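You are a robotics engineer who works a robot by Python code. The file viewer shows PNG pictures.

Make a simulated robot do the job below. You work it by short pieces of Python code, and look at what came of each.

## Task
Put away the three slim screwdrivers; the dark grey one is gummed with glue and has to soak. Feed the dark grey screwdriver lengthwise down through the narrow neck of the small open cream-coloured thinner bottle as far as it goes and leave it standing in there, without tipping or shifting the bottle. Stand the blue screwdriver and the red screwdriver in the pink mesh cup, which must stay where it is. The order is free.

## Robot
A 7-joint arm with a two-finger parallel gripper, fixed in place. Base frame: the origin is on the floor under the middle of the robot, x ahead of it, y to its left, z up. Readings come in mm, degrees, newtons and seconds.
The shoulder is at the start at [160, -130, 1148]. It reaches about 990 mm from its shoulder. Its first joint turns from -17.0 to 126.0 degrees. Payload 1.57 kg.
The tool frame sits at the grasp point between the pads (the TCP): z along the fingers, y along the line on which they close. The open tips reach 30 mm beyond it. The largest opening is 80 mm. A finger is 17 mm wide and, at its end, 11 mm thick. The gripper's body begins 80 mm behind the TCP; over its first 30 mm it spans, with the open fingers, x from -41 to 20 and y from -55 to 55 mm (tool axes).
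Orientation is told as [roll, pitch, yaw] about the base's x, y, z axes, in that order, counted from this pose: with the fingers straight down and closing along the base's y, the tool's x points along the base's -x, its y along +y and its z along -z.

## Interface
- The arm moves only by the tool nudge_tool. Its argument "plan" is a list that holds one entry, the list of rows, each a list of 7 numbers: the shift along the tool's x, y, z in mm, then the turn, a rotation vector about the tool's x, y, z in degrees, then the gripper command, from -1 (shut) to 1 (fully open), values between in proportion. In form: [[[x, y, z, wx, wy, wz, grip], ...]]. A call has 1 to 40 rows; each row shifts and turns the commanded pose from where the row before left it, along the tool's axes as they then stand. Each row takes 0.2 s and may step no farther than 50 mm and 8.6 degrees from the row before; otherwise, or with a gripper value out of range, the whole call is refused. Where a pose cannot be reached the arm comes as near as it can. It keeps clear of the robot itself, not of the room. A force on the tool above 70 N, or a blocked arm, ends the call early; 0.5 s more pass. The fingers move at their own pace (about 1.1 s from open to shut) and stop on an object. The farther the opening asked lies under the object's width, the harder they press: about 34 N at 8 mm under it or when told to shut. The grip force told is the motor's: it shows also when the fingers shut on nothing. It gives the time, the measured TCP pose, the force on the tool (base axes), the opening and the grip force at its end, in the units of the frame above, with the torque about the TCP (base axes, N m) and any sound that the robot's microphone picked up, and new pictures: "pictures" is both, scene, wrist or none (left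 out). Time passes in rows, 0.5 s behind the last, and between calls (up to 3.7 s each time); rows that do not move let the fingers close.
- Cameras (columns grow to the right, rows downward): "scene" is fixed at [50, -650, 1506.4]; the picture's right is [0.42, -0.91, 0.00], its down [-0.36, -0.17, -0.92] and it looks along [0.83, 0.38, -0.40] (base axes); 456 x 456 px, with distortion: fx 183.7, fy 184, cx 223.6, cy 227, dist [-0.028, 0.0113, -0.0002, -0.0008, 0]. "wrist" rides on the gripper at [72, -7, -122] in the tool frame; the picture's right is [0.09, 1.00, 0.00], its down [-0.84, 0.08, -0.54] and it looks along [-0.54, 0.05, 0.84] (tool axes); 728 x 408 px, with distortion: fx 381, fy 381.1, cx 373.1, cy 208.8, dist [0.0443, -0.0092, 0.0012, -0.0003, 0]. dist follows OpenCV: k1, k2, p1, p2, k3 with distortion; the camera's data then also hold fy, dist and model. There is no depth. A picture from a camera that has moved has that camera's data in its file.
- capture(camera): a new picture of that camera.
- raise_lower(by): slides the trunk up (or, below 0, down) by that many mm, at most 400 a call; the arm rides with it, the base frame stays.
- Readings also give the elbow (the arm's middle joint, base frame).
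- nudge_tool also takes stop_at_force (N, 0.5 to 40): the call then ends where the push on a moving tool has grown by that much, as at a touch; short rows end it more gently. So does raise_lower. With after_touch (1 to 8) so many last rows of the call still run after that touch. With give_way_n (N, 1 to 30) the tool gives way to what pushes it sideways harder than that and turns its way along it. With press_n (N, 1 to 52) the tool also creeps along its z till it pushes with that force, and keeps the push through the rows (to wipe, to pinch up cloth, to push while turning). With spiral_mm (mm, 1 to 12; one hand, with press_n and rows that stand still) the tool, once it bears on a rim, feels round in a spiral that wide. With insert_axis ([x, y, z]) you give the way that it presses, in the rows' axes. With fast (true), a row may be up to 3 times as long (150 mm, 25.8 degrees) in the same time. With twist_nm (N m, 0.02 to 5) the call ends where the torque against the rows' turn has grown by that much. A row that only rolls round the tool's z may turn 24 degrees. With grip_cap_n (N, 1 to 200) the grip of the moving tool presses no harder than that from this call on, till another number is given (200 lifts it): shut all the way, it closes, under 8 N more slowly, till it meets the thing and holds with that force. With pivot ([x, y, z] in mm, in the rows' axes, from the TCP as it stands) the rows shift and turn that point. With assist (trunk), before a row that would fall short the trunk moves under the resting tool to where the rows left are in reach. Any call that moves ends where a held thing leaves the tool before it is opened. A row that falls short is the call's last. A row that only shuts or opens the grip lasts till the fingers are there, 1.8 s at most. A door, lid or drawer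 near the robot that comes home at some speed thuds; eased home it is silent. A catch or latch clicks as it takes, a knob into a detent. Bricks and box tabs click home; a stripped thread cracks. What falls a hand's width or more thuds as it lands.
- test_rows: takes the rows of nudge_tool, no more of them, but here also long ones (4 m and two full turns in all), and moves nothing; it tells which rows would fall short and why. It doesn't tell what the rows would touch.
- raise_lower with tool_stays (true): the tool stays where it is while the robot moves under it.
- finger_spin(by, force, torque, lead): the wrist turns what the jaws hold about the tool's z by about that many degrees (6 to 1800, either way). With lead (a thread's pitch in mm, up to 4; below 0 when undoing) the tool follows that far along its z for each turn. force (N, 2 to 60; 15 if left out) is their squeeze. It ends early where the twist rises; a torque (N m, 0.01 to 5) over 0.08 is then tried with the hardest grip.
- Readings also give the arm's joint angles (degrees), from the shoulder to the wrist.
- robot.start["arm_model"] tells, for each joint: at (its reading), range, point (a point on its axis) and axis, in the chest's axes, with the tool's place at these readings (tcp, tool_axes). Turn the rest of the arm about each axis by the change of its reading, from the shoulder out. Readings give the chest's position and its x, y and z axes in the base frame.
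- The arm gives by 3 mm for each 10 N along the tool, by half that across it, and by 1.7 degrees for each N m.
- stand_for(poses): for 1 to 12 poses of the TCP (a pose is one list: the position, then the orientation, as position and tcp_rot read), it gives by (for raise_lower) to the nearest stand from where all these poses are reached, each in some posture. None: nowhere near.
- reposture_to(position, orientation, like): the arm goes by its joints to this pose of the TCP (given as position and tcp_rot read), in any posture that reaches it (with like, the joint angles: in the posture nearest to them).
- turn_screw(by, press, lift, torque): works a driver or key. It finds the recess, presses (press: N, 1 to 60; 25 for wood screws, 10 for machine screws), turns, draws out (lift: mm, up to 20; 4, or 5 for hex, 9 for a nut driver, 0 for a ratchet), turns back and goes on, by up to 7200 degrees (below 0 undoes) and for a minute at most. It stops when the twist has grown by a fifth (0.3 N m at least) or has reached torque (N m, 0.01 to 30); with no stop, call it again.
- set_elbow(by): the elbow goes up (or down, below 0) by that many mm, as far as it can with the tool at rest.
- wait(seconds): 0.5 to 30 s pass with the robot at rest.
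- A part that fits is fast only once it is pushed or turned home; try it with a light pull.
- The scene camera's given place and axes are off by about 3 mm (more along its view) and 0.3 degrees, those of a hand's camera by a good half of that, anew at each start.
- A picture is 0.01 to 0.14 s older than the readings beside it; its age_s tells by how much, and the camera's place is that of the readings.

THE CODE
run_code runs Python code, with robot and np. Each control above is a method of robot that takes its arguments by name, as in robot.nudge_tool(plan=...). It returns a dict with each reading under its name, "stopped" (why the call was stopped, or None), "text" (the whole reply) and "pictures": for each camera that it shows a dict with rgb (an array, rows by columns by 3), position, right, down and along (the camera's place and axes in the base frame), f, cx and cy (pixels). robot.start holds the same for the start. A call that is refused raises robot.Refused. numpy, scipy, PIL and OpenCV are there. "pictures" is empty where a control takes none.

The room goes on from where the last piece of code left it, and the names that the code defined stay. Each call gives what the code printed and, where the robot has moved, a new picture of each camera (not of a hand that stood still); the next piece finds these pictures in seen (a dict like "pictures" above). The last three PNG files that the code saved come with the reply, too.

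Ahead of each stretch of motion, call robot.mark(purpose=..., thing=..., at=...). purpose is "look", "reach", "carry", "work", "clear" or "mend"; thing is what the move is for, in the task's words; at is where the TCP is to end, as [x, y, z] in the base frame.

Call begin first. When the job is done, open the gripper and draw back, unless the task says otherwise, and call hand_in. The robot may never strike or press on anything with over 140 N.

Request:
begin()

```text
The code runs in /workdir/runs/start0.
time_s: 0.0
position: [512.7, -25.6, 1283.9]
tcp_rot: [-0.1, 0.0, 0.0]
force: [0.3, -0.7, 0.4]
wrist_torque: [-0.02, -0.02, 0.0]
gripper_width: 80.0
grasp_force: 0.1
joint angles: [35.5, -6.2, 47.6, 107.3, 4.7, 77.0, 10.9]
elbow: [163.8, -96.3, 1551.9]
trunk travel left (down, up): [-723.0, 67.0]
chest position: [159.3, -0.1, 1148.2]
chest axes: [[1.0, -0.0002, -0.0003], [0.0002, 1.0, -0.0003], [0.0003, 0.0003, 1.0]]
at 0 s; pictures: scene, wrist
```

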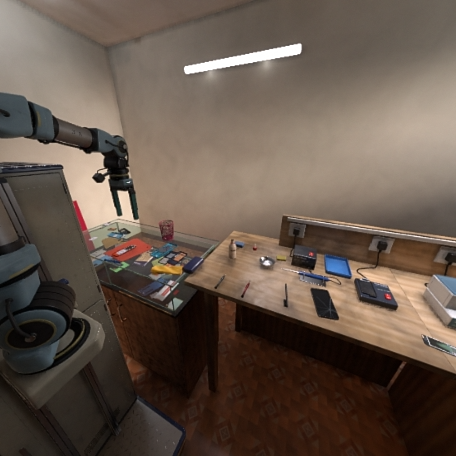

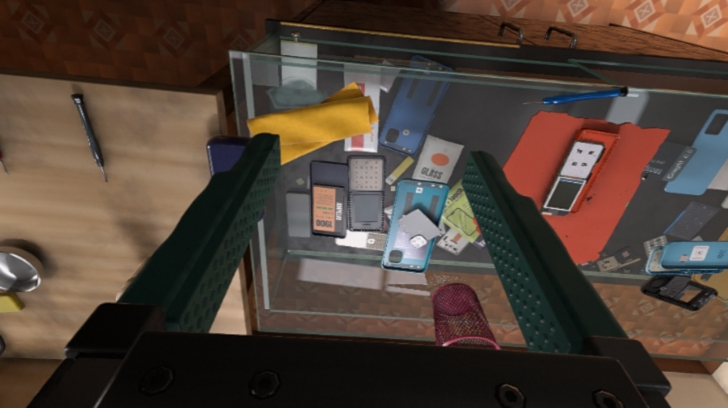

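```python
import numpy as np, cv2
from PIL import Image
s=robot.start
print(s.keys())
print(s['arm_model'])
for k,p in s['pictures'].items():
    print(k,{a:b for a,b in p.items() if a!='rgb'})
def crop(p,x0,y0,x1,y1,sc,name,grid=None):
    im=p['rgb'] if isinstance(p,dict) else p
    c=cv2.resize(np.ascontiguousarray(im[y0:y1,x0:x1]),None,fx=sc,fy=sc,interpolation=cv2.INTER_CUBIC)
    c=c.copy()
    if grid:
        for x in range((x0//grid+1)*grid,x1,grid):
            X=int((x-x0+.5)*sc); cv2.line(c,(X,0),(X,8),(0,255,0),1); cv2.putText(c,str(x),(X-12,20),0,0.4,(0,255,0),1)
        for y in range((y0//grid+1)*grid,y1,grid):
            Y=int((y-y0+.5)*sc); cv2.line(c,(0,Y),(8,Y),(0,255,0),1); cv2.putText(c,str(y),(10,Y+4),0,0.4,(0,255,0),1)
    Image.fromarray(c).save(name)
S0=s['pictures']['scene'];W0=s['pictures']['wrist']
crop(S0,190,220,330,320,8,'a.png',10)
crop(S0,80,205,220,320,8,'b.png',10)
crop(W0,0,0,728,408,2,'c.png',50)
```

```text
dict_keys(['stopped', 'text', 'time_s', 'position', 'tcp_rot', 'force', 'wrist_torque', 'gripper_width', 'grasp_force', 'joint angles', 'elbow', 'trunk travel left (down, up)', 'chest position', 'chest axes', 'pictures', 'arm_model'])
{'at': [35.46, -6.22, 47.61, 107.3, 4.7, 76.96, 10.93], 'range': [[-15.0, 124.0], [-18.0, 155.0], [-147.0, 147.0], [2.0, 147.0], [-164.0, 164.0], [-115.0, 115.0], [-172.0, 172.0]], 'point': [[-0.4, -130.3, -99.6], [-0.4, -130.3, 0.4], [-11.1, -122.8, 120.5], [2.0, -96.8, 403.7], [119.3, -70.9, 415.8], [351.7, -26.1, 361.0], [351.7, -26.1, 291.0]], 'axis': [[0.0003, 0.0003, -1.0], [0.5801, 0.8145, 0.0004], [-0.0885, 0.0625, 0.9941], [-0.207, 0.9751, -0.0798], [0.9566, 0.1846, -0.2256], [-0.1894, 0.9819, 0.0001], [0.0, 0.0001, -1.0]], 'slides': [False, False, False, False, False, False, False], 'tcp':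 [351.7, -26.1, 136.0], 'tool_axes': [[-1.0, 0.0003, 0.0], [0.0003, 1.0, 0.0001], [0.0, 0.0001, -1.0]]}
scene {'position': array([  50. , -650. , 1506.4]), 'right': array([ 0.4178, -0.9085,  0.    ]), 'down': array([-0.3593, -0.1652, -0.9185]), 'along': array([ 0.8345,  0.3838, -0.3955]), 'f': 183.7, 'cx': 223.6, 'cy': 227.0, 'fy': 184.0, 'dist': array([-0.028 ,  0.0113, -0.0002, -0.0008,  0.    ]), 'model': 'radial', 'age_s': 0.092}
wrist {'position': array([ 441. ,  -32.1, 1405.5]), 'right': array([-0.0909,  0.9959, -0.0017]), 'down': array([0.8371, 0.0773, 0.5416]), 'along': array([ 0.5395,  0.0478, -0.8407]), 'f': 381.0, 'cx': 373.1, 'cy': 208.8, 'fy': 381.1, 'dist': array([ 0.0443, -0.0092,  0.0012, -0.0003,  0.    ]), 'model': 'radial', 'age_s': 0.04}
at 0 s; pictures: a.png, b.png, c.png
```

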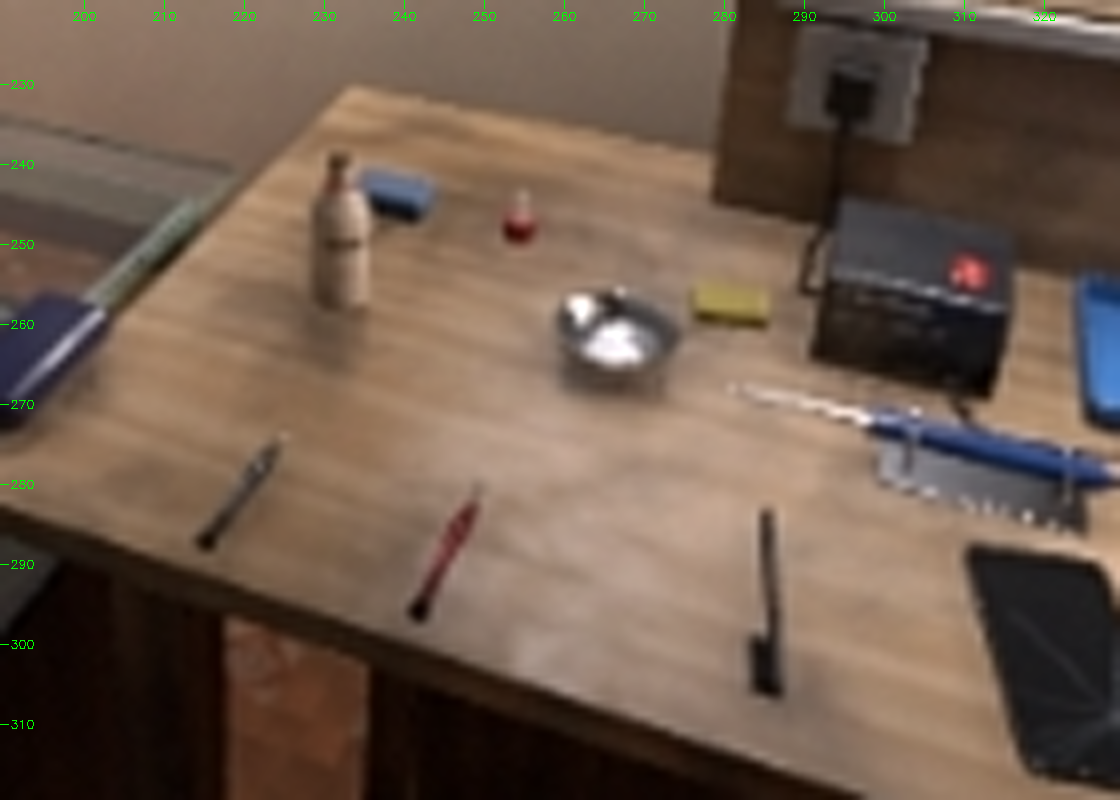

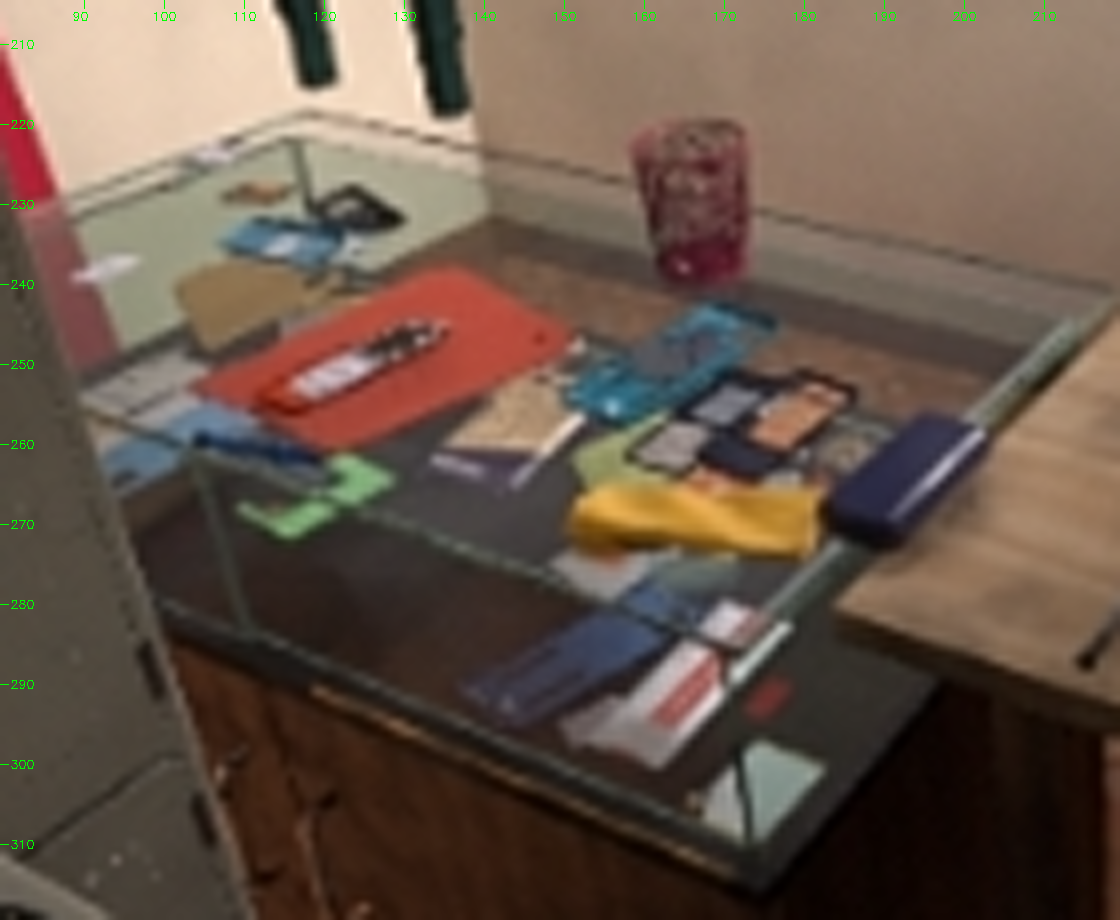

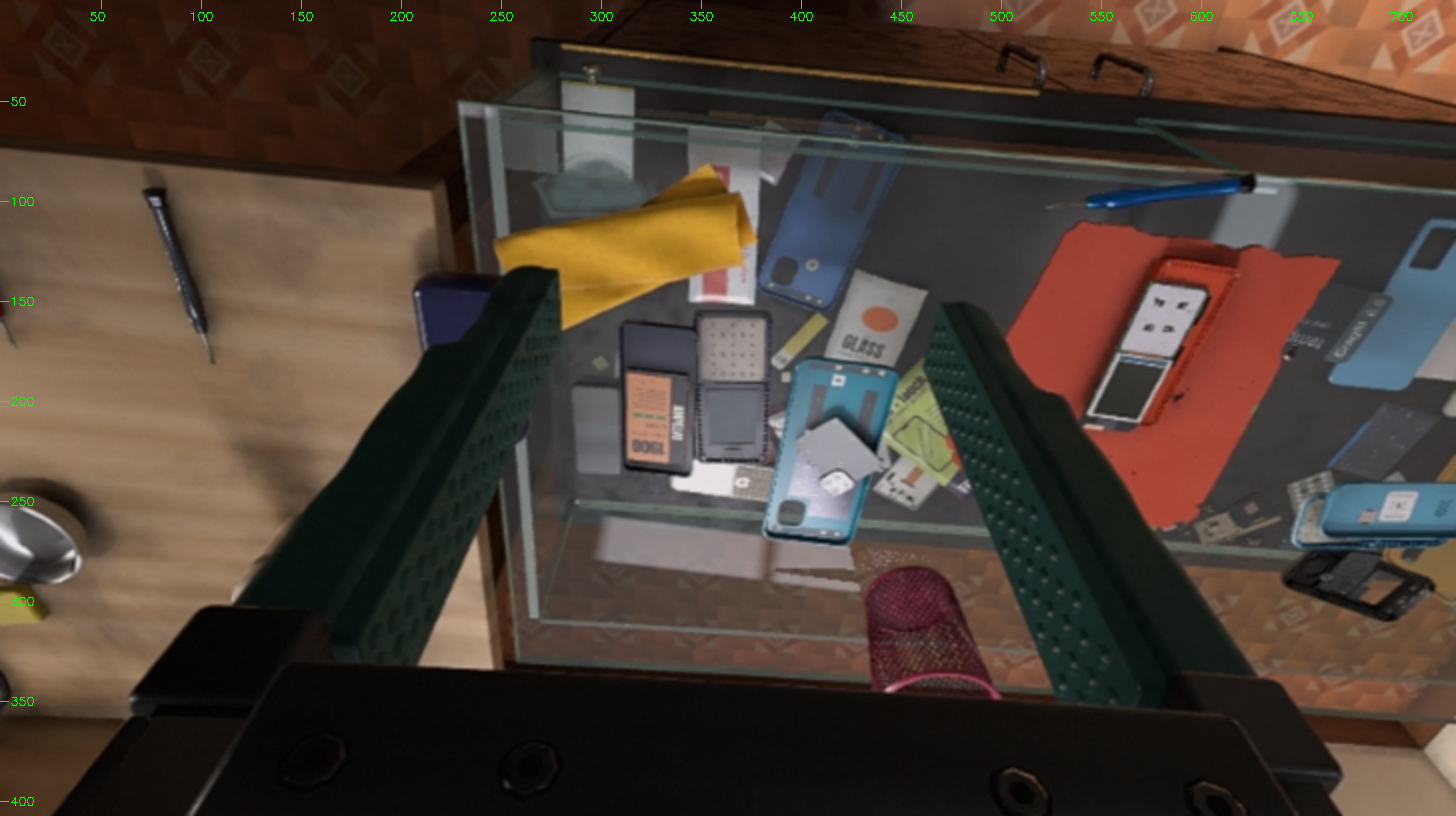

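```python
from scipy.spatial.transform import Rotation as Ro, Slerp
def K(p): return np.array([[p['f'],0,p['cx']],[0,p.get('fy',p['f']),p['cy']],[0,0,1.]])
def CR(p):
    M=np.array([p['right'],p['down'],p['along']],float).T
    u,_,vt=np.linalg.svd(M); return u@vt
def ray(p,u,v):
    n=cv2.undistortPoints(np.array([[[u,v]]],float),K(p),np.array(p['dist'],float))[0,0]
    d=CR(p)@np.array([n[0],n[1],1.]); return np.array(p['position'],float),d/np.linalg.norm(d)
def proj(p,X):
    X=np.atleast_2d(np.array(X,float)); Xc=(X-p['position'])@CR(p)
    return cv2.projectPoints(Xc,np.zeros(3),np.zeros(3),K(p),np.array(p['dist'],float))[0][:,0].squeeze()
def onz(p,u,v,z):
    o,d=ray(p,u,v); return o+d*(z-o[2])/d[2]
def tri(*obs):
    A=np.zeros((3,3));b=np.zeros(3);rs=[ray(*o) for o in obs]
    for o,d in rs:
        M=np.eye(3)-np.outer(d,d);A+=M;b+=M@o
    X=np.linalg.solve(A,b)
    return X,[float(np.round(np.linalg.norm(np.cross(X-o,d)),1)) for o,d in rs]
np.set_printoptions(precision=2,suppress=True)
def sa(X,Y): return (190+X/8-.5,220+Y/8-.5)
def sb(X,Y): return (80+X/8-.5,205+Y/8-.5)
def wc(X,Y): return (X/2-.5,Y/2-.5)
print('grey cap',tri((S0,*sa(206,541)),(W0,*wc(154,197))))
print('grey handle end',tri((S0,*sa(275,448)),(W0,*wc(203,333))))
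print('red handle end',tri((S0,*sa(474,503)),(W0,*wc(0,315))))
print('blue cap',tri((S0,*sb(200,439)),(W0,*wc(1248,183))))
print('blue handle end',tri((S0,*sb(328,462)),(W0,*wc(1088,203))))
print('cup base',tri((S0,*sb(701,266)),(W0,*wc(908,598))))
print('bench corner',tri((S0,*sb(836,603)),(W0,*wc(433,190))))
print('glass corner',tri((S0,*sb(724,655)),(W0,*wc(458,102))))
print('yellow',tri((S0,*sb(568,505)),(W0,*wc(712,166))))
print('red mat',tri((S0,*sb(190,388)),(W0,*wc(1340,259))),tri((S0,*sb(325,452)),(W0,*wc(1075,226))))
print('bowl',tri((S0,*sa(617,328)),(W0,*wc(18,540))))
crop(W0,0,70,160,200,7,'a.png',10)
crop(W0,500,60,660,130,8,'b.png',10)
crop(W0,400,260,540,370,8,'c.png',10)
```

```text
grey cap (array([ 604.26, -358.21,  957.98]), [3.8, 3.8])
grey handle end (array([ 692.51, -358.03,  956.46]), [3.1, 3.1])
red handle end (array([ 693.74, -478.98,  955.41]), [1.5, 1.5])
blue cap (array([535.17, 263.01, 965.88]), [6.0, 6.0])
blue handle end (array([559.23, 180.02, 956.36]), [1.7, 1.7])
cup base (array([877.57, 137.36, 966.49]), [2.9, 2.9])
bench corner (array([ 588.09, -203.89,  953.14]), [1.1, 1.1])
glass corner (array([ 530.86, -178.57,  956.9 ]), [7.9, 7.9])
yellow (array([550.46, -42.5 , 994.16]), [1.8, 1.8])
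red mat (array([576.07, 337.46, 963.03]), [4.5, 4.5]) (array([564.96, 176.67, 964.4 ]), [8.6, 8.6])
bowl (array([ 864.63, -518.6 ,  978.28]), [0.9, 0.9])
at 0 s; pictures: a.png, b.png, c.png
```

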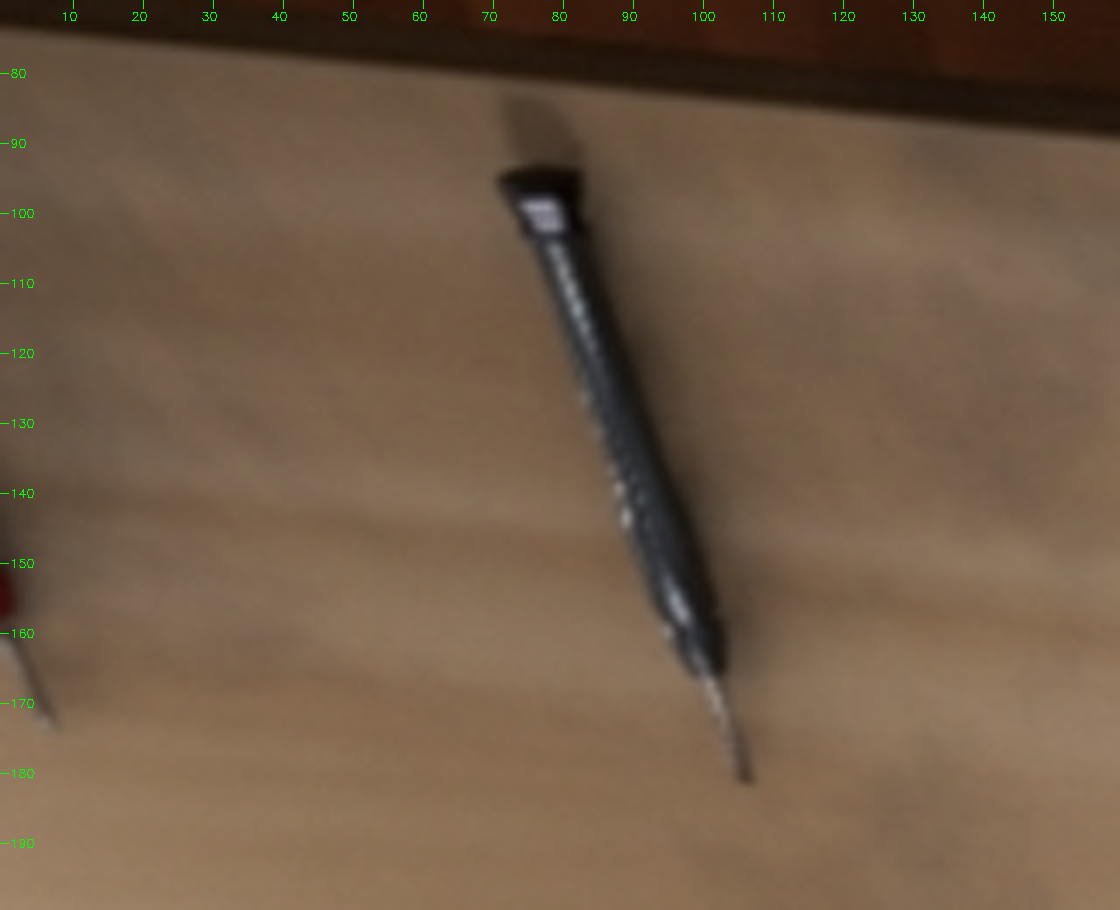

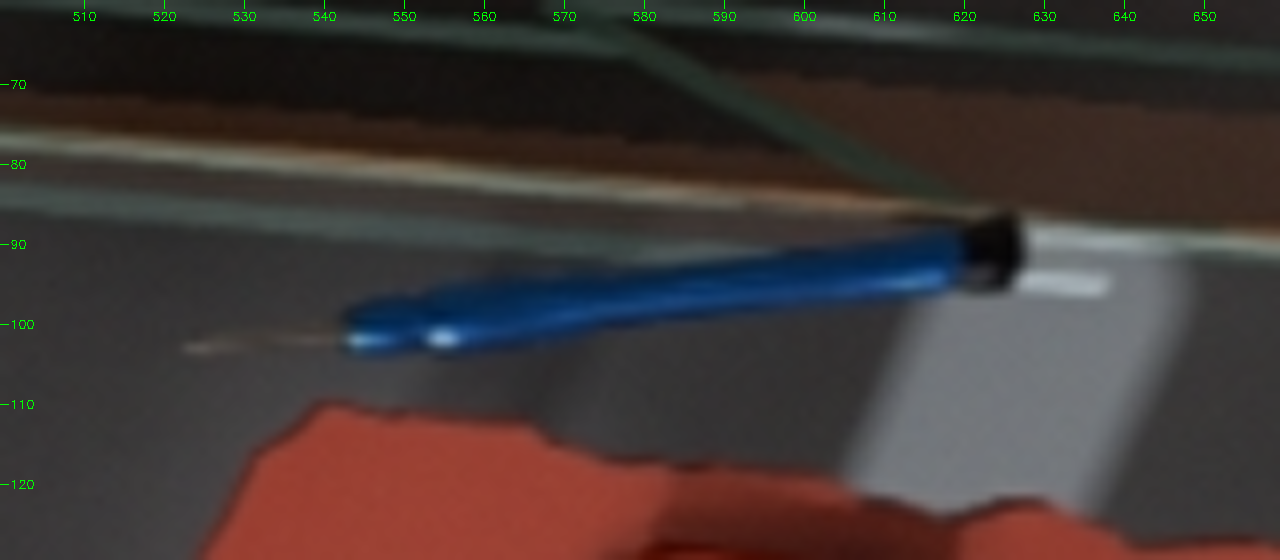

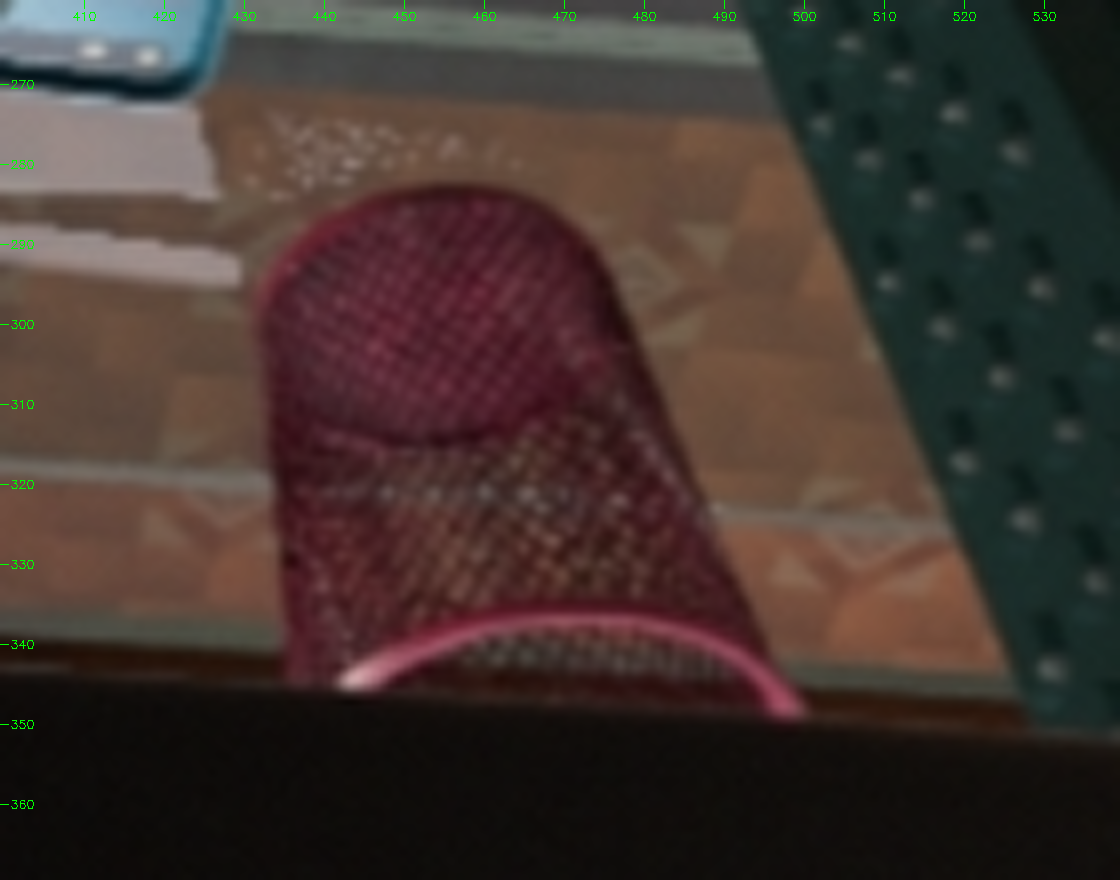

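```python
def avgcap(cam,n=8):
    ps=[robot.capture(camera=cam)['pictures'][cam] for _ in range(n)]
    p=dict(ps[-1]); p['rgb']=np.mean([q['rgb'].astype(float) for q in ps],0).round().astype(np.uint8); return p
r=robot.capture(camera='scene'); print(r.keys(), r.get('time_s'), r['text'])
zb=952
for n,uv in dict(gcap=(76.5,94.5),gcap2=(78,102.5),ghe=(100.5,166),gtip=(106,181.5),rtip=(7,173.5)).items(): print(n,onz(W0,*uv,zb+5))
for n,uv in dict(bcap=(626.5,91),bcap2=(619,92),bhe=(543,101.5),btip=(522,103)).items(): print(n,onz(W0,*uv,zb+5),onz(W0,*uv,zb+12))
print('redcap',onz(S0,*sa(418,612),zb+5))
B=onz(S0,*sa(340,297),zb);print('bottle',B)
for h in (90,100,110,120): print(h,(proj(S0,B+[0,0,h])-[189.5,219.5])*8)
C=onz(W0,454,299,958);print(C)
for h in (0,90,100,110,120): print(h,(proj(S0,C+[0,0,h])-[79.5,204.5])*8)
R0=np.diag([-1.,1,-1])
def rot(rpy): return Ro.from_euler('xyz',rpy,degrees=True).as_matrix()@R0
def rpy(R): return Ro.from_matrix(R@R0.T).as_euler('xyz',degrees=True)
P=np.array(s['position']);R=rot(s['tcp_rot'])
im=cv2.resize(W0['rgb'],None,fx=4,fy=4,interpolation=cv2.INTER_CUBIC)
im=(255*(im/255.)**0.6).astype(np.uint8)
for sy in(-1,1):
    for y in (40,51):
        pts=[P+R@np.array([x,sy*y,z]) for x,z in [(8.5,-40),(8.5,30),(-8.5,30),(-8.5,-40)]]
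        q=((proj(W0,pts)+.5)*4).astype(np.int32); cv2.polylines(im,[q],False,(255,255,0),1)
Image.fromarray(im[450:1400,450:1300]).save('a.png');Image.fromarray(im[500:1450,1750:2600]).save('b.png')
crop(S0,0,80,160,240,6,'c.png',10)
```

```text
dict_keys(['stopped', 'text', 'taken', 'pictures']) None taken
gcap [ 604.05 -360.53  957.  ]
gcap2 [ 613.47 -361.91  957.  ]
ghe [ 695.59 -360.75  957.  ]
gtip [ 718.25 -360.34  957.  ]
rtip [ 717.75 -479.56  957.  ]
bcap [541.65 268.39 957.  ] [540.07 263.7  964.  ]
bcap2 [543.41 260.52 957.  ] [541.81 255.95 964.  ]
bhe [561.13 178.4  957.  ] [559.26 175.11 964.  ]
btip [564.9  154.64 957.  ] [562.97 151.73 964.  ]
redcap [ 598.83 -478.62  957.  ]
bottle [ 861.67 -328.13  952.  ]
90 [342.49 182.16]
100 [342.77 168.87]
110 [343.06 155.48]
120 [343.35 141.97]
[890.91 141.31 958.  ]
0 [711.66 265.08]
90 [698.43 165.31]
100 [696.92 153.85]
110 [695.4  142.32]
120 [693.87 130.71]
at 0 s; pictures: a.png, b.png, c.png
```

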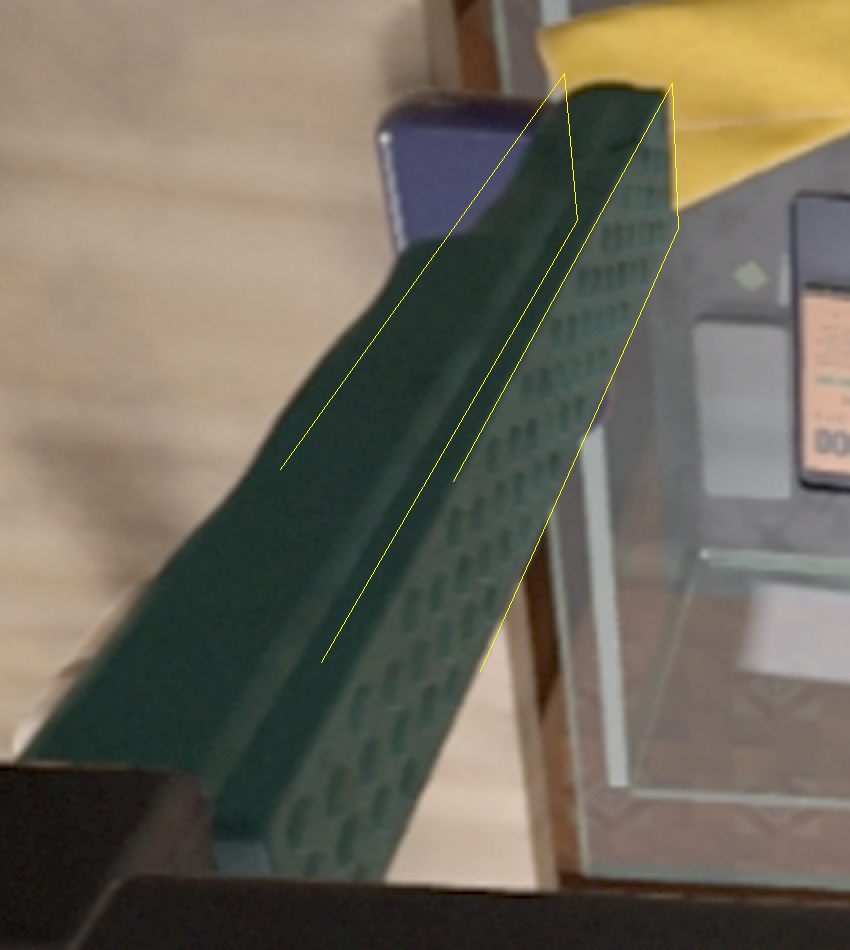

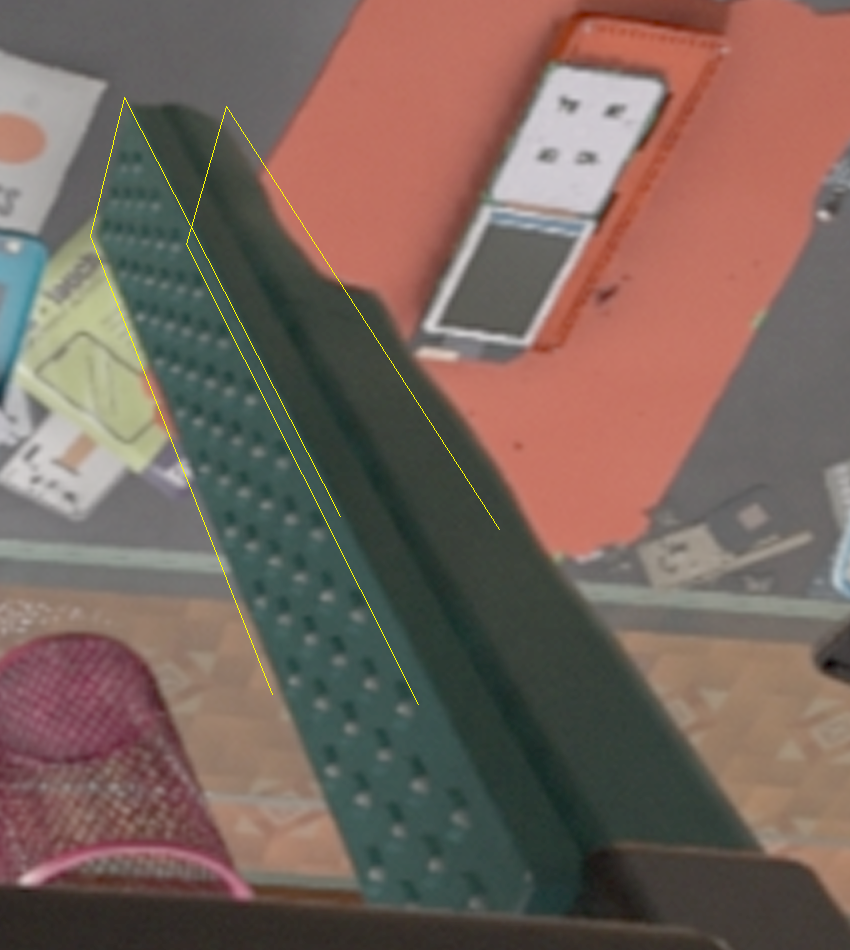

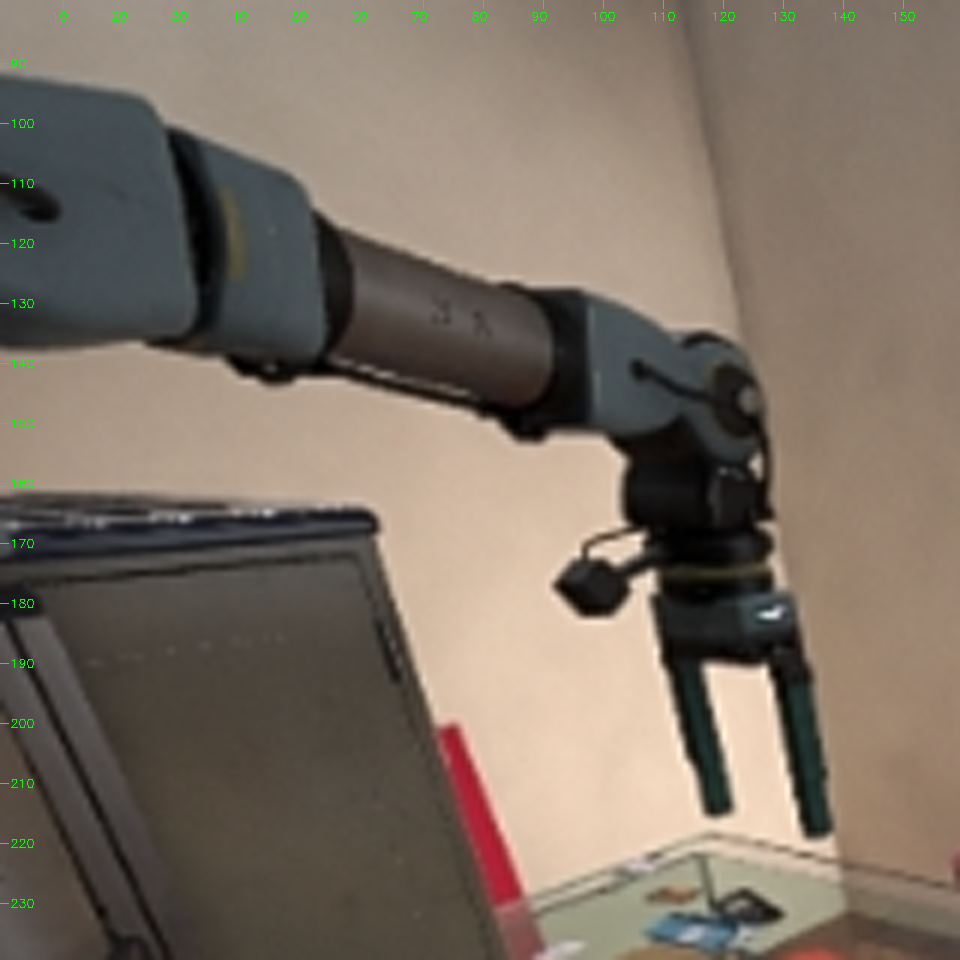

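```python
def rows_from(poses,P0,Rm0):
    rows=[];P=np.array(P0,float);R=Rm0
    for p,r,g in poses:
        d=R.T@(np.array(p)-P); w=Ro.from_matrix(R.T@r).as_rotvec(degrees=True)
        rows.append([*map(float,d),*map(float,w),float(g)]);P=np.array(p,float);R=r
    return rows
def gw(w): return float(np.clip(w/40-1,-1,1))
A=30
CORNER=np.array([8.5,0,30.])
def grasp_pose(cap,tip,ztab,s0=15,clear=1.0,a=A):
    d=np.array(tip[:2])-np.array(cap[:2]);d=d/np.linalg.norm(d)
    R=rot([0,-a,np.degrees(np.arctan2(d[1],d[0]))])
    c=np.array([*(np.array(cap[:2])+s0*d),ztab+clear])
    return c-R@CORNER,R
AX=np.array([-np.cos(np.radians(A)),0,np.sin(np.radians(A))]);UP=np.array([-np.sin(np.radians(A)),0,-np.cos(np.radians(A))])
TIP=CORNER+4*UP+100*AX
def place_pose(tip,phi,lean=0,T=None):
    T=TIP if T is None else T
    R=rot([0,90-A-lean,phi-180]); return np.array(tip)-R@T,R
Pb,Rb=grasp_pose([541,266],[564,153],955)
Pr,Rr=grasp_pose([602,-479],[718,-479.5],952)
Pg,Rg=grasp_pose([604,-360.5],[718,-360.3],952)
Z=np.array([0,0,1.])
for phi in (90,70):
    Pc,Rc=place_pose([885,139,962],phi);Pt,Rt=place_pose([862,-328,975],-phi)
    seq=[(Pb+70*Z,Rb,0),(Pb,Rb,0),(Pb+100*Z,Rb,0),(Pc+140*Z,Rc,0),(Pc,Rc,0),(Pc+80*Z,Rc,0),(Pr+70*Z,Rr,0),(Pr,Rr,0),(Pr+120*Z,Rr,0),(Pc+140*Z,Rc,0),(Pc,Rc,0),(Pc+80*Z,Rc,0),(Pg+70*Z,Rg,0),(Pg,Rg,0),(Pg+120*Z,Rg,0),(Pt+120*Z,Rt,0),(Pt,Rt,0)]
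    r=robot.test_rows(plan=[rows_from(seq,P,R)]);print(phi,r)
```

```text
Traceback (most recent call last):
  File "code4", line 28, in <module>
    r=robot.test_rows(plan=[rows_from(seq,P,R)]);print(phi,r)
Refused: row 17 goes too far
at 0 s; pictures: scene, wrist
```

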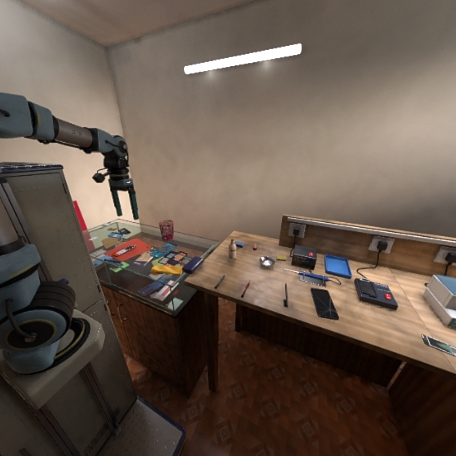

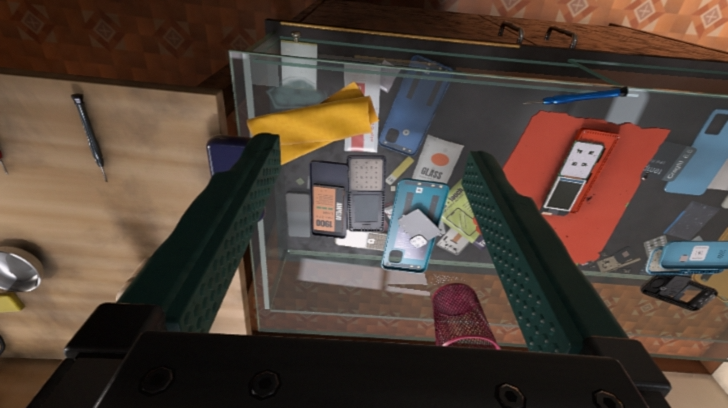

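```python
for phi in (90,70):
    Pc,Rc=place_pose([885,139,962],phi);Pt,Rt=place_pose([862,-328,975],-phi)
    seq=[(Pb+70*Z,Rb,0),(Pb,Rb,0),(Pb+100*Z,Rb,0),(Pc+140*Z,Rc,0),(Pc,Rc,0),(Pc+80*Z,Rc,0),(Pr+70*Z,Rr,0),(Pr,Rr,0),(Pr+120*Z,Rr,0),(Pc+140*Z,Rc,0),(Pc,Rc,0),(Pc+80*Z,Rc,0),(Pg+70*Z,Rg,0),(Pg,Rg,0),(Pg+120*Z,Rg,0),(Pt+120*Z,Rt,0),(Pt,Rt,0)]
    for q in (seq[:12],seq[11:]):
        r=robot.test_rows(plan=[rows_from(q,P,R)]);print(phi,r)
```

```text
90 {'stopped': None, 'text': 'would fall short: row 1, 2, 3 (row 1: joint 1, 7 at its end (1 is at the shoulder); short by 5.0 mm and 1.0 degrees; another posture of the arm reaches the last pose; with assist the robot looks for a place from which the rows are in reach)', 'would fall short': 'row 1, 2, 3 (row 1: joint 1, 7 at its end (1 is at the shoulder); short by 5.0 mm and 1.0 degrees; another posture of the arm reaches the last pose; with assist the robot looks for a place from which the rows are in reach)', 'pictures': {}}
90 {'stopped': None, 'text': 'every row is in reach', 'every row is in reach': '', 'pictures': {}}
70 {'stopped': None, 'text': 'would fall short: row 1, 2, 3 (row 1: joint 1, 7 at its end (1 is at the shoulder); short by 5.0 mm and 1.0 degrees; another posture of the arm reaches the last pose; with assist the robot looks for a place from which the rows are in reach)', 'would fall short': 'row 1, 2, 3 (row 1: joint 1, 7 at its end (1 is at the shoulder); short by 5.0 mm and 1.0 degrees; another posture of the arm reaches the last pose; with assist the robot looks for a place from which the rows are in reach)', 'pictures': {}}
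70 {'stopped': None, 'text': 'every row is in reach', 'every row is in reach': '', 'pictures': {}}
at 0 s; pictures: scene, wrist
```

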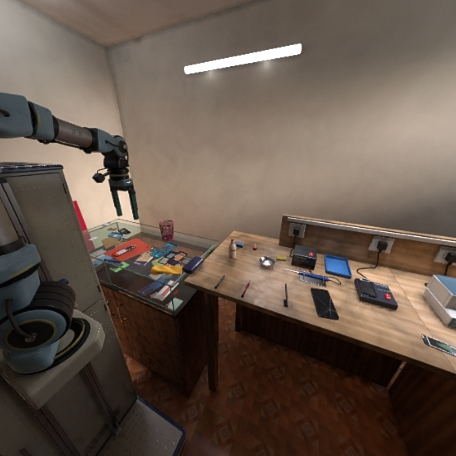

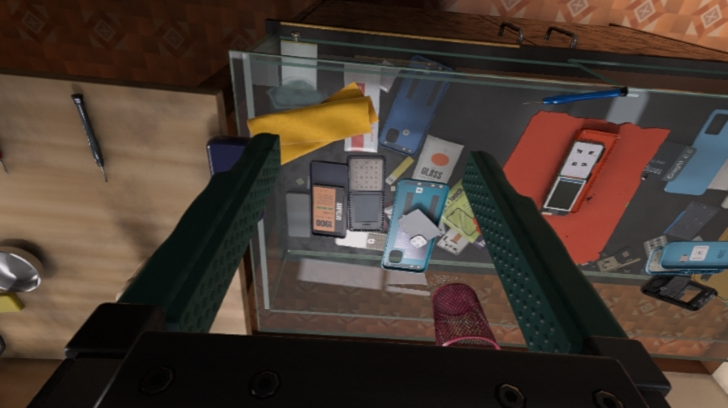

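```python
from scipy.optimize import least_squares
am=s['arm_model'];Q0=np.array(am['at']);LIM=np.array(am['range'])
CH=np.array(s['chest position']);CA=np.array(s['chest axes']).T
def fk(q,ch=None,full=False):
    ch=CH if ch is None else ch
    Rm=np.eye(3);t=np.zeros(3);pts=[]
    for i in range(7):
        ax=np.array(am['axis'][i]);ax=ax/np.linalg.norm(ax);p=np.array(am['point'][i])
        pts.append(ch+CA@(Rm@p+t))
        Ri=Ro.from_rotvec(ax*np.radians(q[i]-Q0[i])).as_matrix()
        t=t+Rm@(p-Ri@p);Rm=Rm@Ri
    Pq=ch+CA@(Rm@np.array(am['tcp'])+t);Rq=CA@Rm@np.array(am['tool_axes']).T
    return (Pq,Rq,np.array(pts)) if full else (Pq,Rq)
def ik(Pt,Rt,q0,ch=None):
    def f(q):
        p,r=fk(q,ch);return np.r_[p-Pt,5*Ro.from_matrix(r@Rt.T).as_rotvec(degrees=True),0.01*(q-q0)]
    o=least_squares(f,np.clip(q0,LIM[:,0]+.1,LIM[:,1]-.1),bounds=(LIM[:,0],LIM[:,1]));return o.x,np.linalg.norm(o.fun[:6])
for a in (0,10,15,20,25,30):
    Pb,Rb=grasp_pose([541,266],[564,153],955,a=a)
    r=robot.test_rows(plan=[rows_from([(Pb+70*Z,Rb,0),(Pb,Rb,0)],P,R)])
    q,e=ik(Pb,Rb,Q0);print(a,r['text'],q,e,fk(q,full=True)[2][[3,5]].ravel())
```

```text
0 every row is in reach [107.54 -18.   147.   122.96  19.17  32.35 104.75] 126.65090990877523 [ 226.01   11.54 1521.61  454.81  155.25 1284.74]
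10 every row is in reach [104.43 -18.   147.   121.54   5.9   35.72 117.57] 141.54792212466995 [ 218.2    14.98 1521.61  442.33  175.78 1291.35]
15 every row is in reach [102.96 -18.   147.   120.99   0.44  37.81 122.65] 150.71172711315035 [ 214.45   16.45 1521.61  435.64  184.86 1293.95]
20 every row is in reach [101.55 -18.   147.   120.54  -4.35  40.06 126.95] 160.8506372038971 [ 210.82   17.78 1521.61  428.75  193.15 1296.09]
25 every row is in reach [100.2  -18.   147.   120.19  -8.57  42.4  130.56] 171.8457443169827 [ 207.31   18.96 1521.61  421.77  200.65 1297.76]
30 would fall short: row 1, 2 (row 1: joint 1, 7 at its end (1 is at the shoulder); short by 5.0 mm and 1.0 degrees; another posture of the arm reaches the last pose; with assist the robot looks for a place from which the rows are in reach) [ 98.91 -18.   147.   119.94 -12.3   44.8  133.58] 183.58660672015512 [ 203.94   20.01 1521.61  414.76  207.39 1299.  ]
at 0 s; pictures: scene, wrist
```

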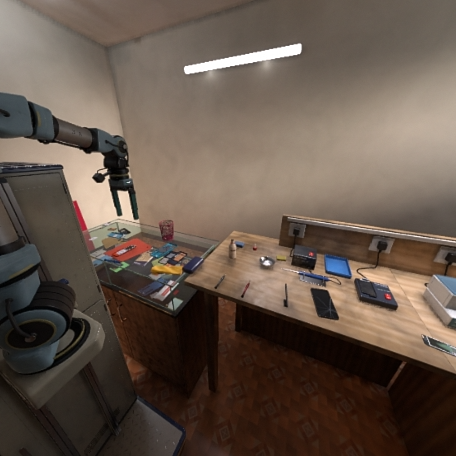

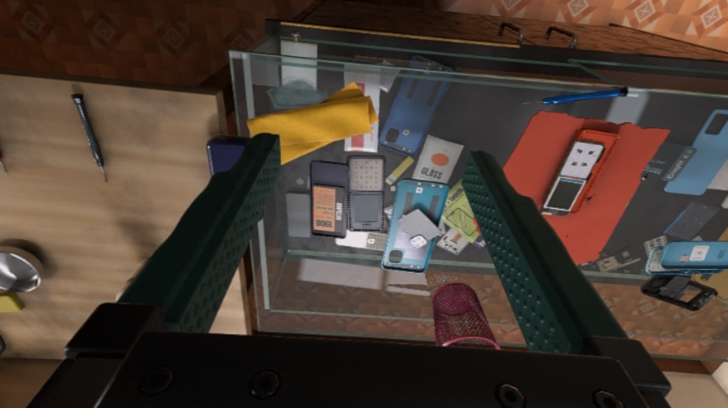

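```python
def slerp(Ra,Rb_,t): return Ra@Ro.from_rotvec(Ro.from_matrix(Ra.T@Rb_).as_rotvec()*t).as_matrix()
def follow(seq,q,Pa,Ra,n=12,ch=None):
    for p,r,_ in seq:
        for t in np.linspace(0,1,n+1)[1:]:
            pt=Pa+(p-Pa)*t;rt=slerp(Ra,r,t);qp=q.copy()
            def f(x):
                a,b=fk(qp+x,ch);return np.r_[a-pt,5*Ro.from_matrix(b@rt.T).as_rotvec(degrees=True),0.1*x]
            qp=np.clip(qp,LIM[:,0]+.01,LIM[:,1]-.01)
            o=least_squares(f,np.zeros(7),bounds=(LIM[:,0]-qp,LIM[:,1]-qp),max_nfev=20);q=qp+o.x
        Pa,Ra=p,r;print(p.round(),q.round(),round(np.linalg.norm(o.fun[:6]),1),fk(q,ch,full=True)[2][[3,5]].ravel().round())
    return q
A=20
AX=np.array([-np.cos(np.radians(A)),0,np.sin(np.radians(A))]);UP=np.array([-np.sin(np.radians(A)),0,-np.cos(np.radians(A))])
TIP=CORNER+4*UP+100*AX
print('tip px',proj(W0,P+R@TIP))
Pb,Rb=grasp_pose([541,266],[564,153],955,a=20)
Pc,Rc=place_pose([885,139,962],75)
seq=[(Pb+70*Z,Rb,0),(Pb,Rb,0),(Pb+100*Z,Rb,0),(Pc+140*Z,Rc,0),(Pc,Rc,0),(Pc+80*Z,Rc,0),(Pr+70*Z,Rr,0),(Pr,Rr,0)]
print(robot.test_rows(plan=[rows_from(seq,P,R)])['text'])
follow(seq,Q0,P,R)
```

```text
tip px [360.75 264.11]
every row is in reach
[ 544.  254. 1057.] [-15.  54.  62.  88. -55.  88. 165.] 0.2 [ 473.  -11. 1373.  528.  329. 1269.]
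[544. 254. 987.] [-15.  61.  61.  90. -61.  85. 170.] 0.0 [ 498.   -4. 1330.  528.  329. 1199.]
[ 544.  254. 1087.] [-14.  53.  66.  86. -55.  93. 165.] 0.0 [ 474.  -18. 1376.  528.  329. 1299.]
[ 878.  113. 1204.] [ 28.  84. 103.  67. -43.  49. 131.] 0.0 [ 531. -282. 1196.  823.  -91. 1281.]
[ 878.  113. 1064.] [ 29.  96.  98.  71. -47.  43. 124.] 0.0 [ 527. -293. 1110.  823.  -91. 1141.]
[ 878.  113. 1144.] [ 29.  89. 101.  69. -45.  45. 129.] 0.0 [ 530. -290. 1160.  823.  -91. 1221.]
[ 609. -479. 1053.] [ 97.  87. 102. 111. -91.  72.  16.] 0.0 [ 149. -534. 1178.  497. -478. 1248.]
[ 609. -479.  983.] [ 98.  92.  96. 113. -98.  68.  17.] 0.0 [ 144. -535. 1138.  497. -479. 1178.]
at 0 s; pictures: scene, wrist
```

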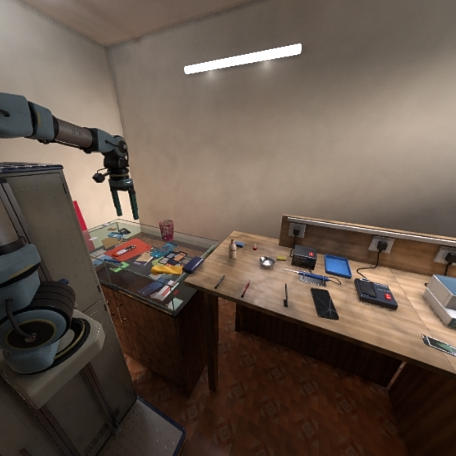

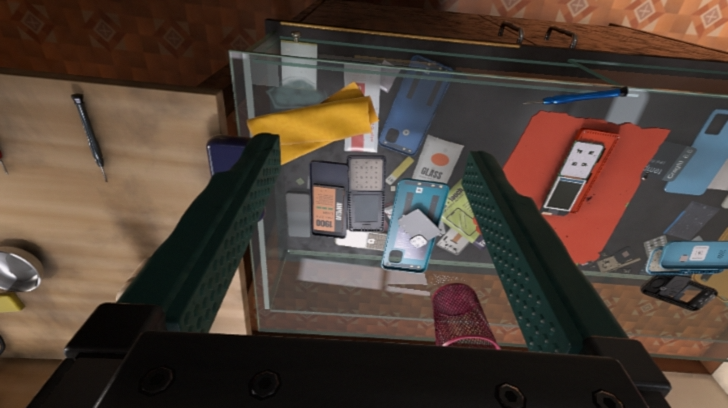

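```python
from scipy.special import comb
ST=dict(P=P.copy(),R=R.copy(),g=1.0,r=s);LOG=[]
def show(r):
    print({k:r[k] for k in ('stopped','time_s','position','tcp_rot','force','wrist_torque','gripper_width','grasp_force','joint angles','elbow') if k in r})
    ex={k:v for k,v in r.items() if k not in s.keys()}
    if ex: print(ex)
def run(poses,pictures='both',**kw):
    rows=rows_from(poses,ST['P'],ST['R'])
    r=robot.nudge_tool(plan=[rows],pictures=pictures,**kw)
    ST.update(P=np.array(r['position'],float),R=rot(r['tcp_rot']),g=poses[-1][2],r=r);LOG.append(r);show(r)
    print('err',ST['P']-poses[-1][0],Ro.from_matrix(ST['R']@poses[-1][1].T).as_rotvec(degrees=True))
    return r
def ease(n,ramp=0.3):
    t=(np.arange(n*20)+.5)/(n*20);v=np.minimum(1,np.minimum(t,1-t)/ramp);v=np.sin(v*np.pi/2)
    return (np.cumsum(v)/v.sum())[19::20]
def path(Pe,Re,g=None,via=(),rs=(0,1),gs=(0,1),step=42,astep=7.8,nmin=3,Rmid=None):
    pts=np.array([ST['P'],*via,Pe],float);m=len(pts)-1;g=ST['g'] if g is None else g
    u=np.linspace(0,1,400)
    def sm(x,ab):
        x=np.clip((x-ab[0])/(ab[1]-ab[0]),0,1); return x if tuple(ab)==(0,1) else x*x*(3-2*x)
    def pos(x): return sum(comb(m,i)*x**i*(1-x)**(m-i)*pts[i] for i in range(m+1))
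    def ori(x):
        t=sm(x,rs)
        return slerp(ST['R'],Re,t) if Rmid is None else slerp(slerp(ST['R'],Rmid,t),slerp(Rmid,Re,t),t)
    ps=np.array([pos(x) for x in u]);os_=Ro.from_matrix([ori(x) for x in u])
    c=np.maximum(np.linalg.norm(np.diff(ps,axis=0),axis=1)/step,np.degrees((os_[:-1].inv()*os_[1:]).magnitude())/astep)+1e-9
    c=np.r_[0,np.cumsum(c)];n=max(nmin,int(np.ceil(c[-1])))
    while True:
        e=ease(n,min(.5,3.5/n))
        if np.diff(np.r_[0,e]).max()*c[-1]<=1: break
        n+=1
    us=np.interp(e*c[-1],c,u)
    return [(pos(x),ori(x),ST['g']+(g-ST['g'])*sm(x,gs)) for x in us]
def test(poses): 
    t=robot.test_rows(plan=[rows_from(poses,ST['P'],ST['R'])])['text'];print(len(poses),t);return t.startswith('every')
Pb,Rb=grasp_pose([541,266],[564,153],956,s0=16,a=15)
ps=path(Pb+60*Z,Rb,gw(34),via=[Pb+150*Z])
if test(ps):
    robot.mark(purpose='reach',thing='blue screwdriver',at=Pb.tolist())
    r=run(ps)
```

```text
14 every row is in reach
{'stopped': None, 'time_s': 3.9, 'position': [544.6, 251.0, 1048.2], 'tcp_rot': [-0.1, -14.8, -78.4], 'force': [-0.2, 0.0, 0.0], 'wrist_torque': [0.01, 0.01, 0.02], 'gripper_width': 34.9, 'grasp_force': 0.1, 'joint angles': [-12.9, 50.5, 59.6, 91.7, -51.3, 80.1, 163.4], 'elbow': [470.0, -24.7, 1388.7]}
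{"joints allow a turn about the tool's z of": [10.0, -350.0]}
err [0.32 1.12 0.02] [0.18 0.13 0.07]
at 4 s; pictures: scene, wrist
```

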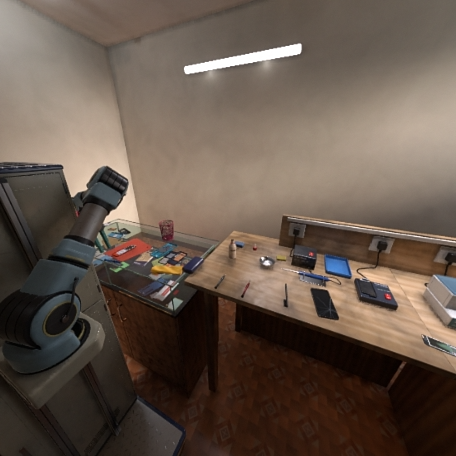

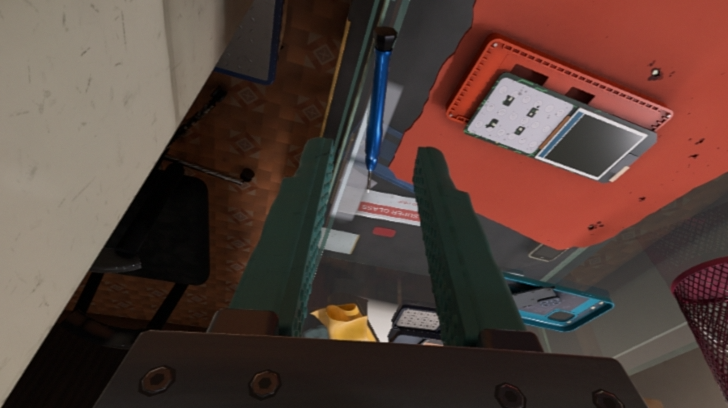

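```python
W1=avgcap('wrist',4)
def gam(p,g=0.6): return (255*(p['rgb']/255.)**g).astype(np.uint8)
crop(gam(W1),320,10,460,210,6,'a.png',10)
crop(gam(W1),430,20,728,280,4,'b.png',20)
crop(gam(W0),490,80,700,280,5,'c.png',20)
print({a:b for a,b in W1.items() if a!='rgb'}, seen['wrist']['position'])
```

```text
{'position': array([ 518.4,  347.2, 1149.4]), 'right': array([ 0.96,  0.29, -0.03]), 'down': array([ 0.21, -0.64,  0.74]), 'along': array([ 0.19, -0.71, -0.67]), 'f': 381.0, 'cx': 373.1, 'cy': 208.8, 'fy': 381.1, 'dist': array([ 0.04, -0.01,  0.  , -0.  ,  0.  ]), 'model': 'radial', 'age_s': 0.05} [ 518.4  347.2 1149.4]
at 4 s; pictures: a.png, b.png, c.png
```

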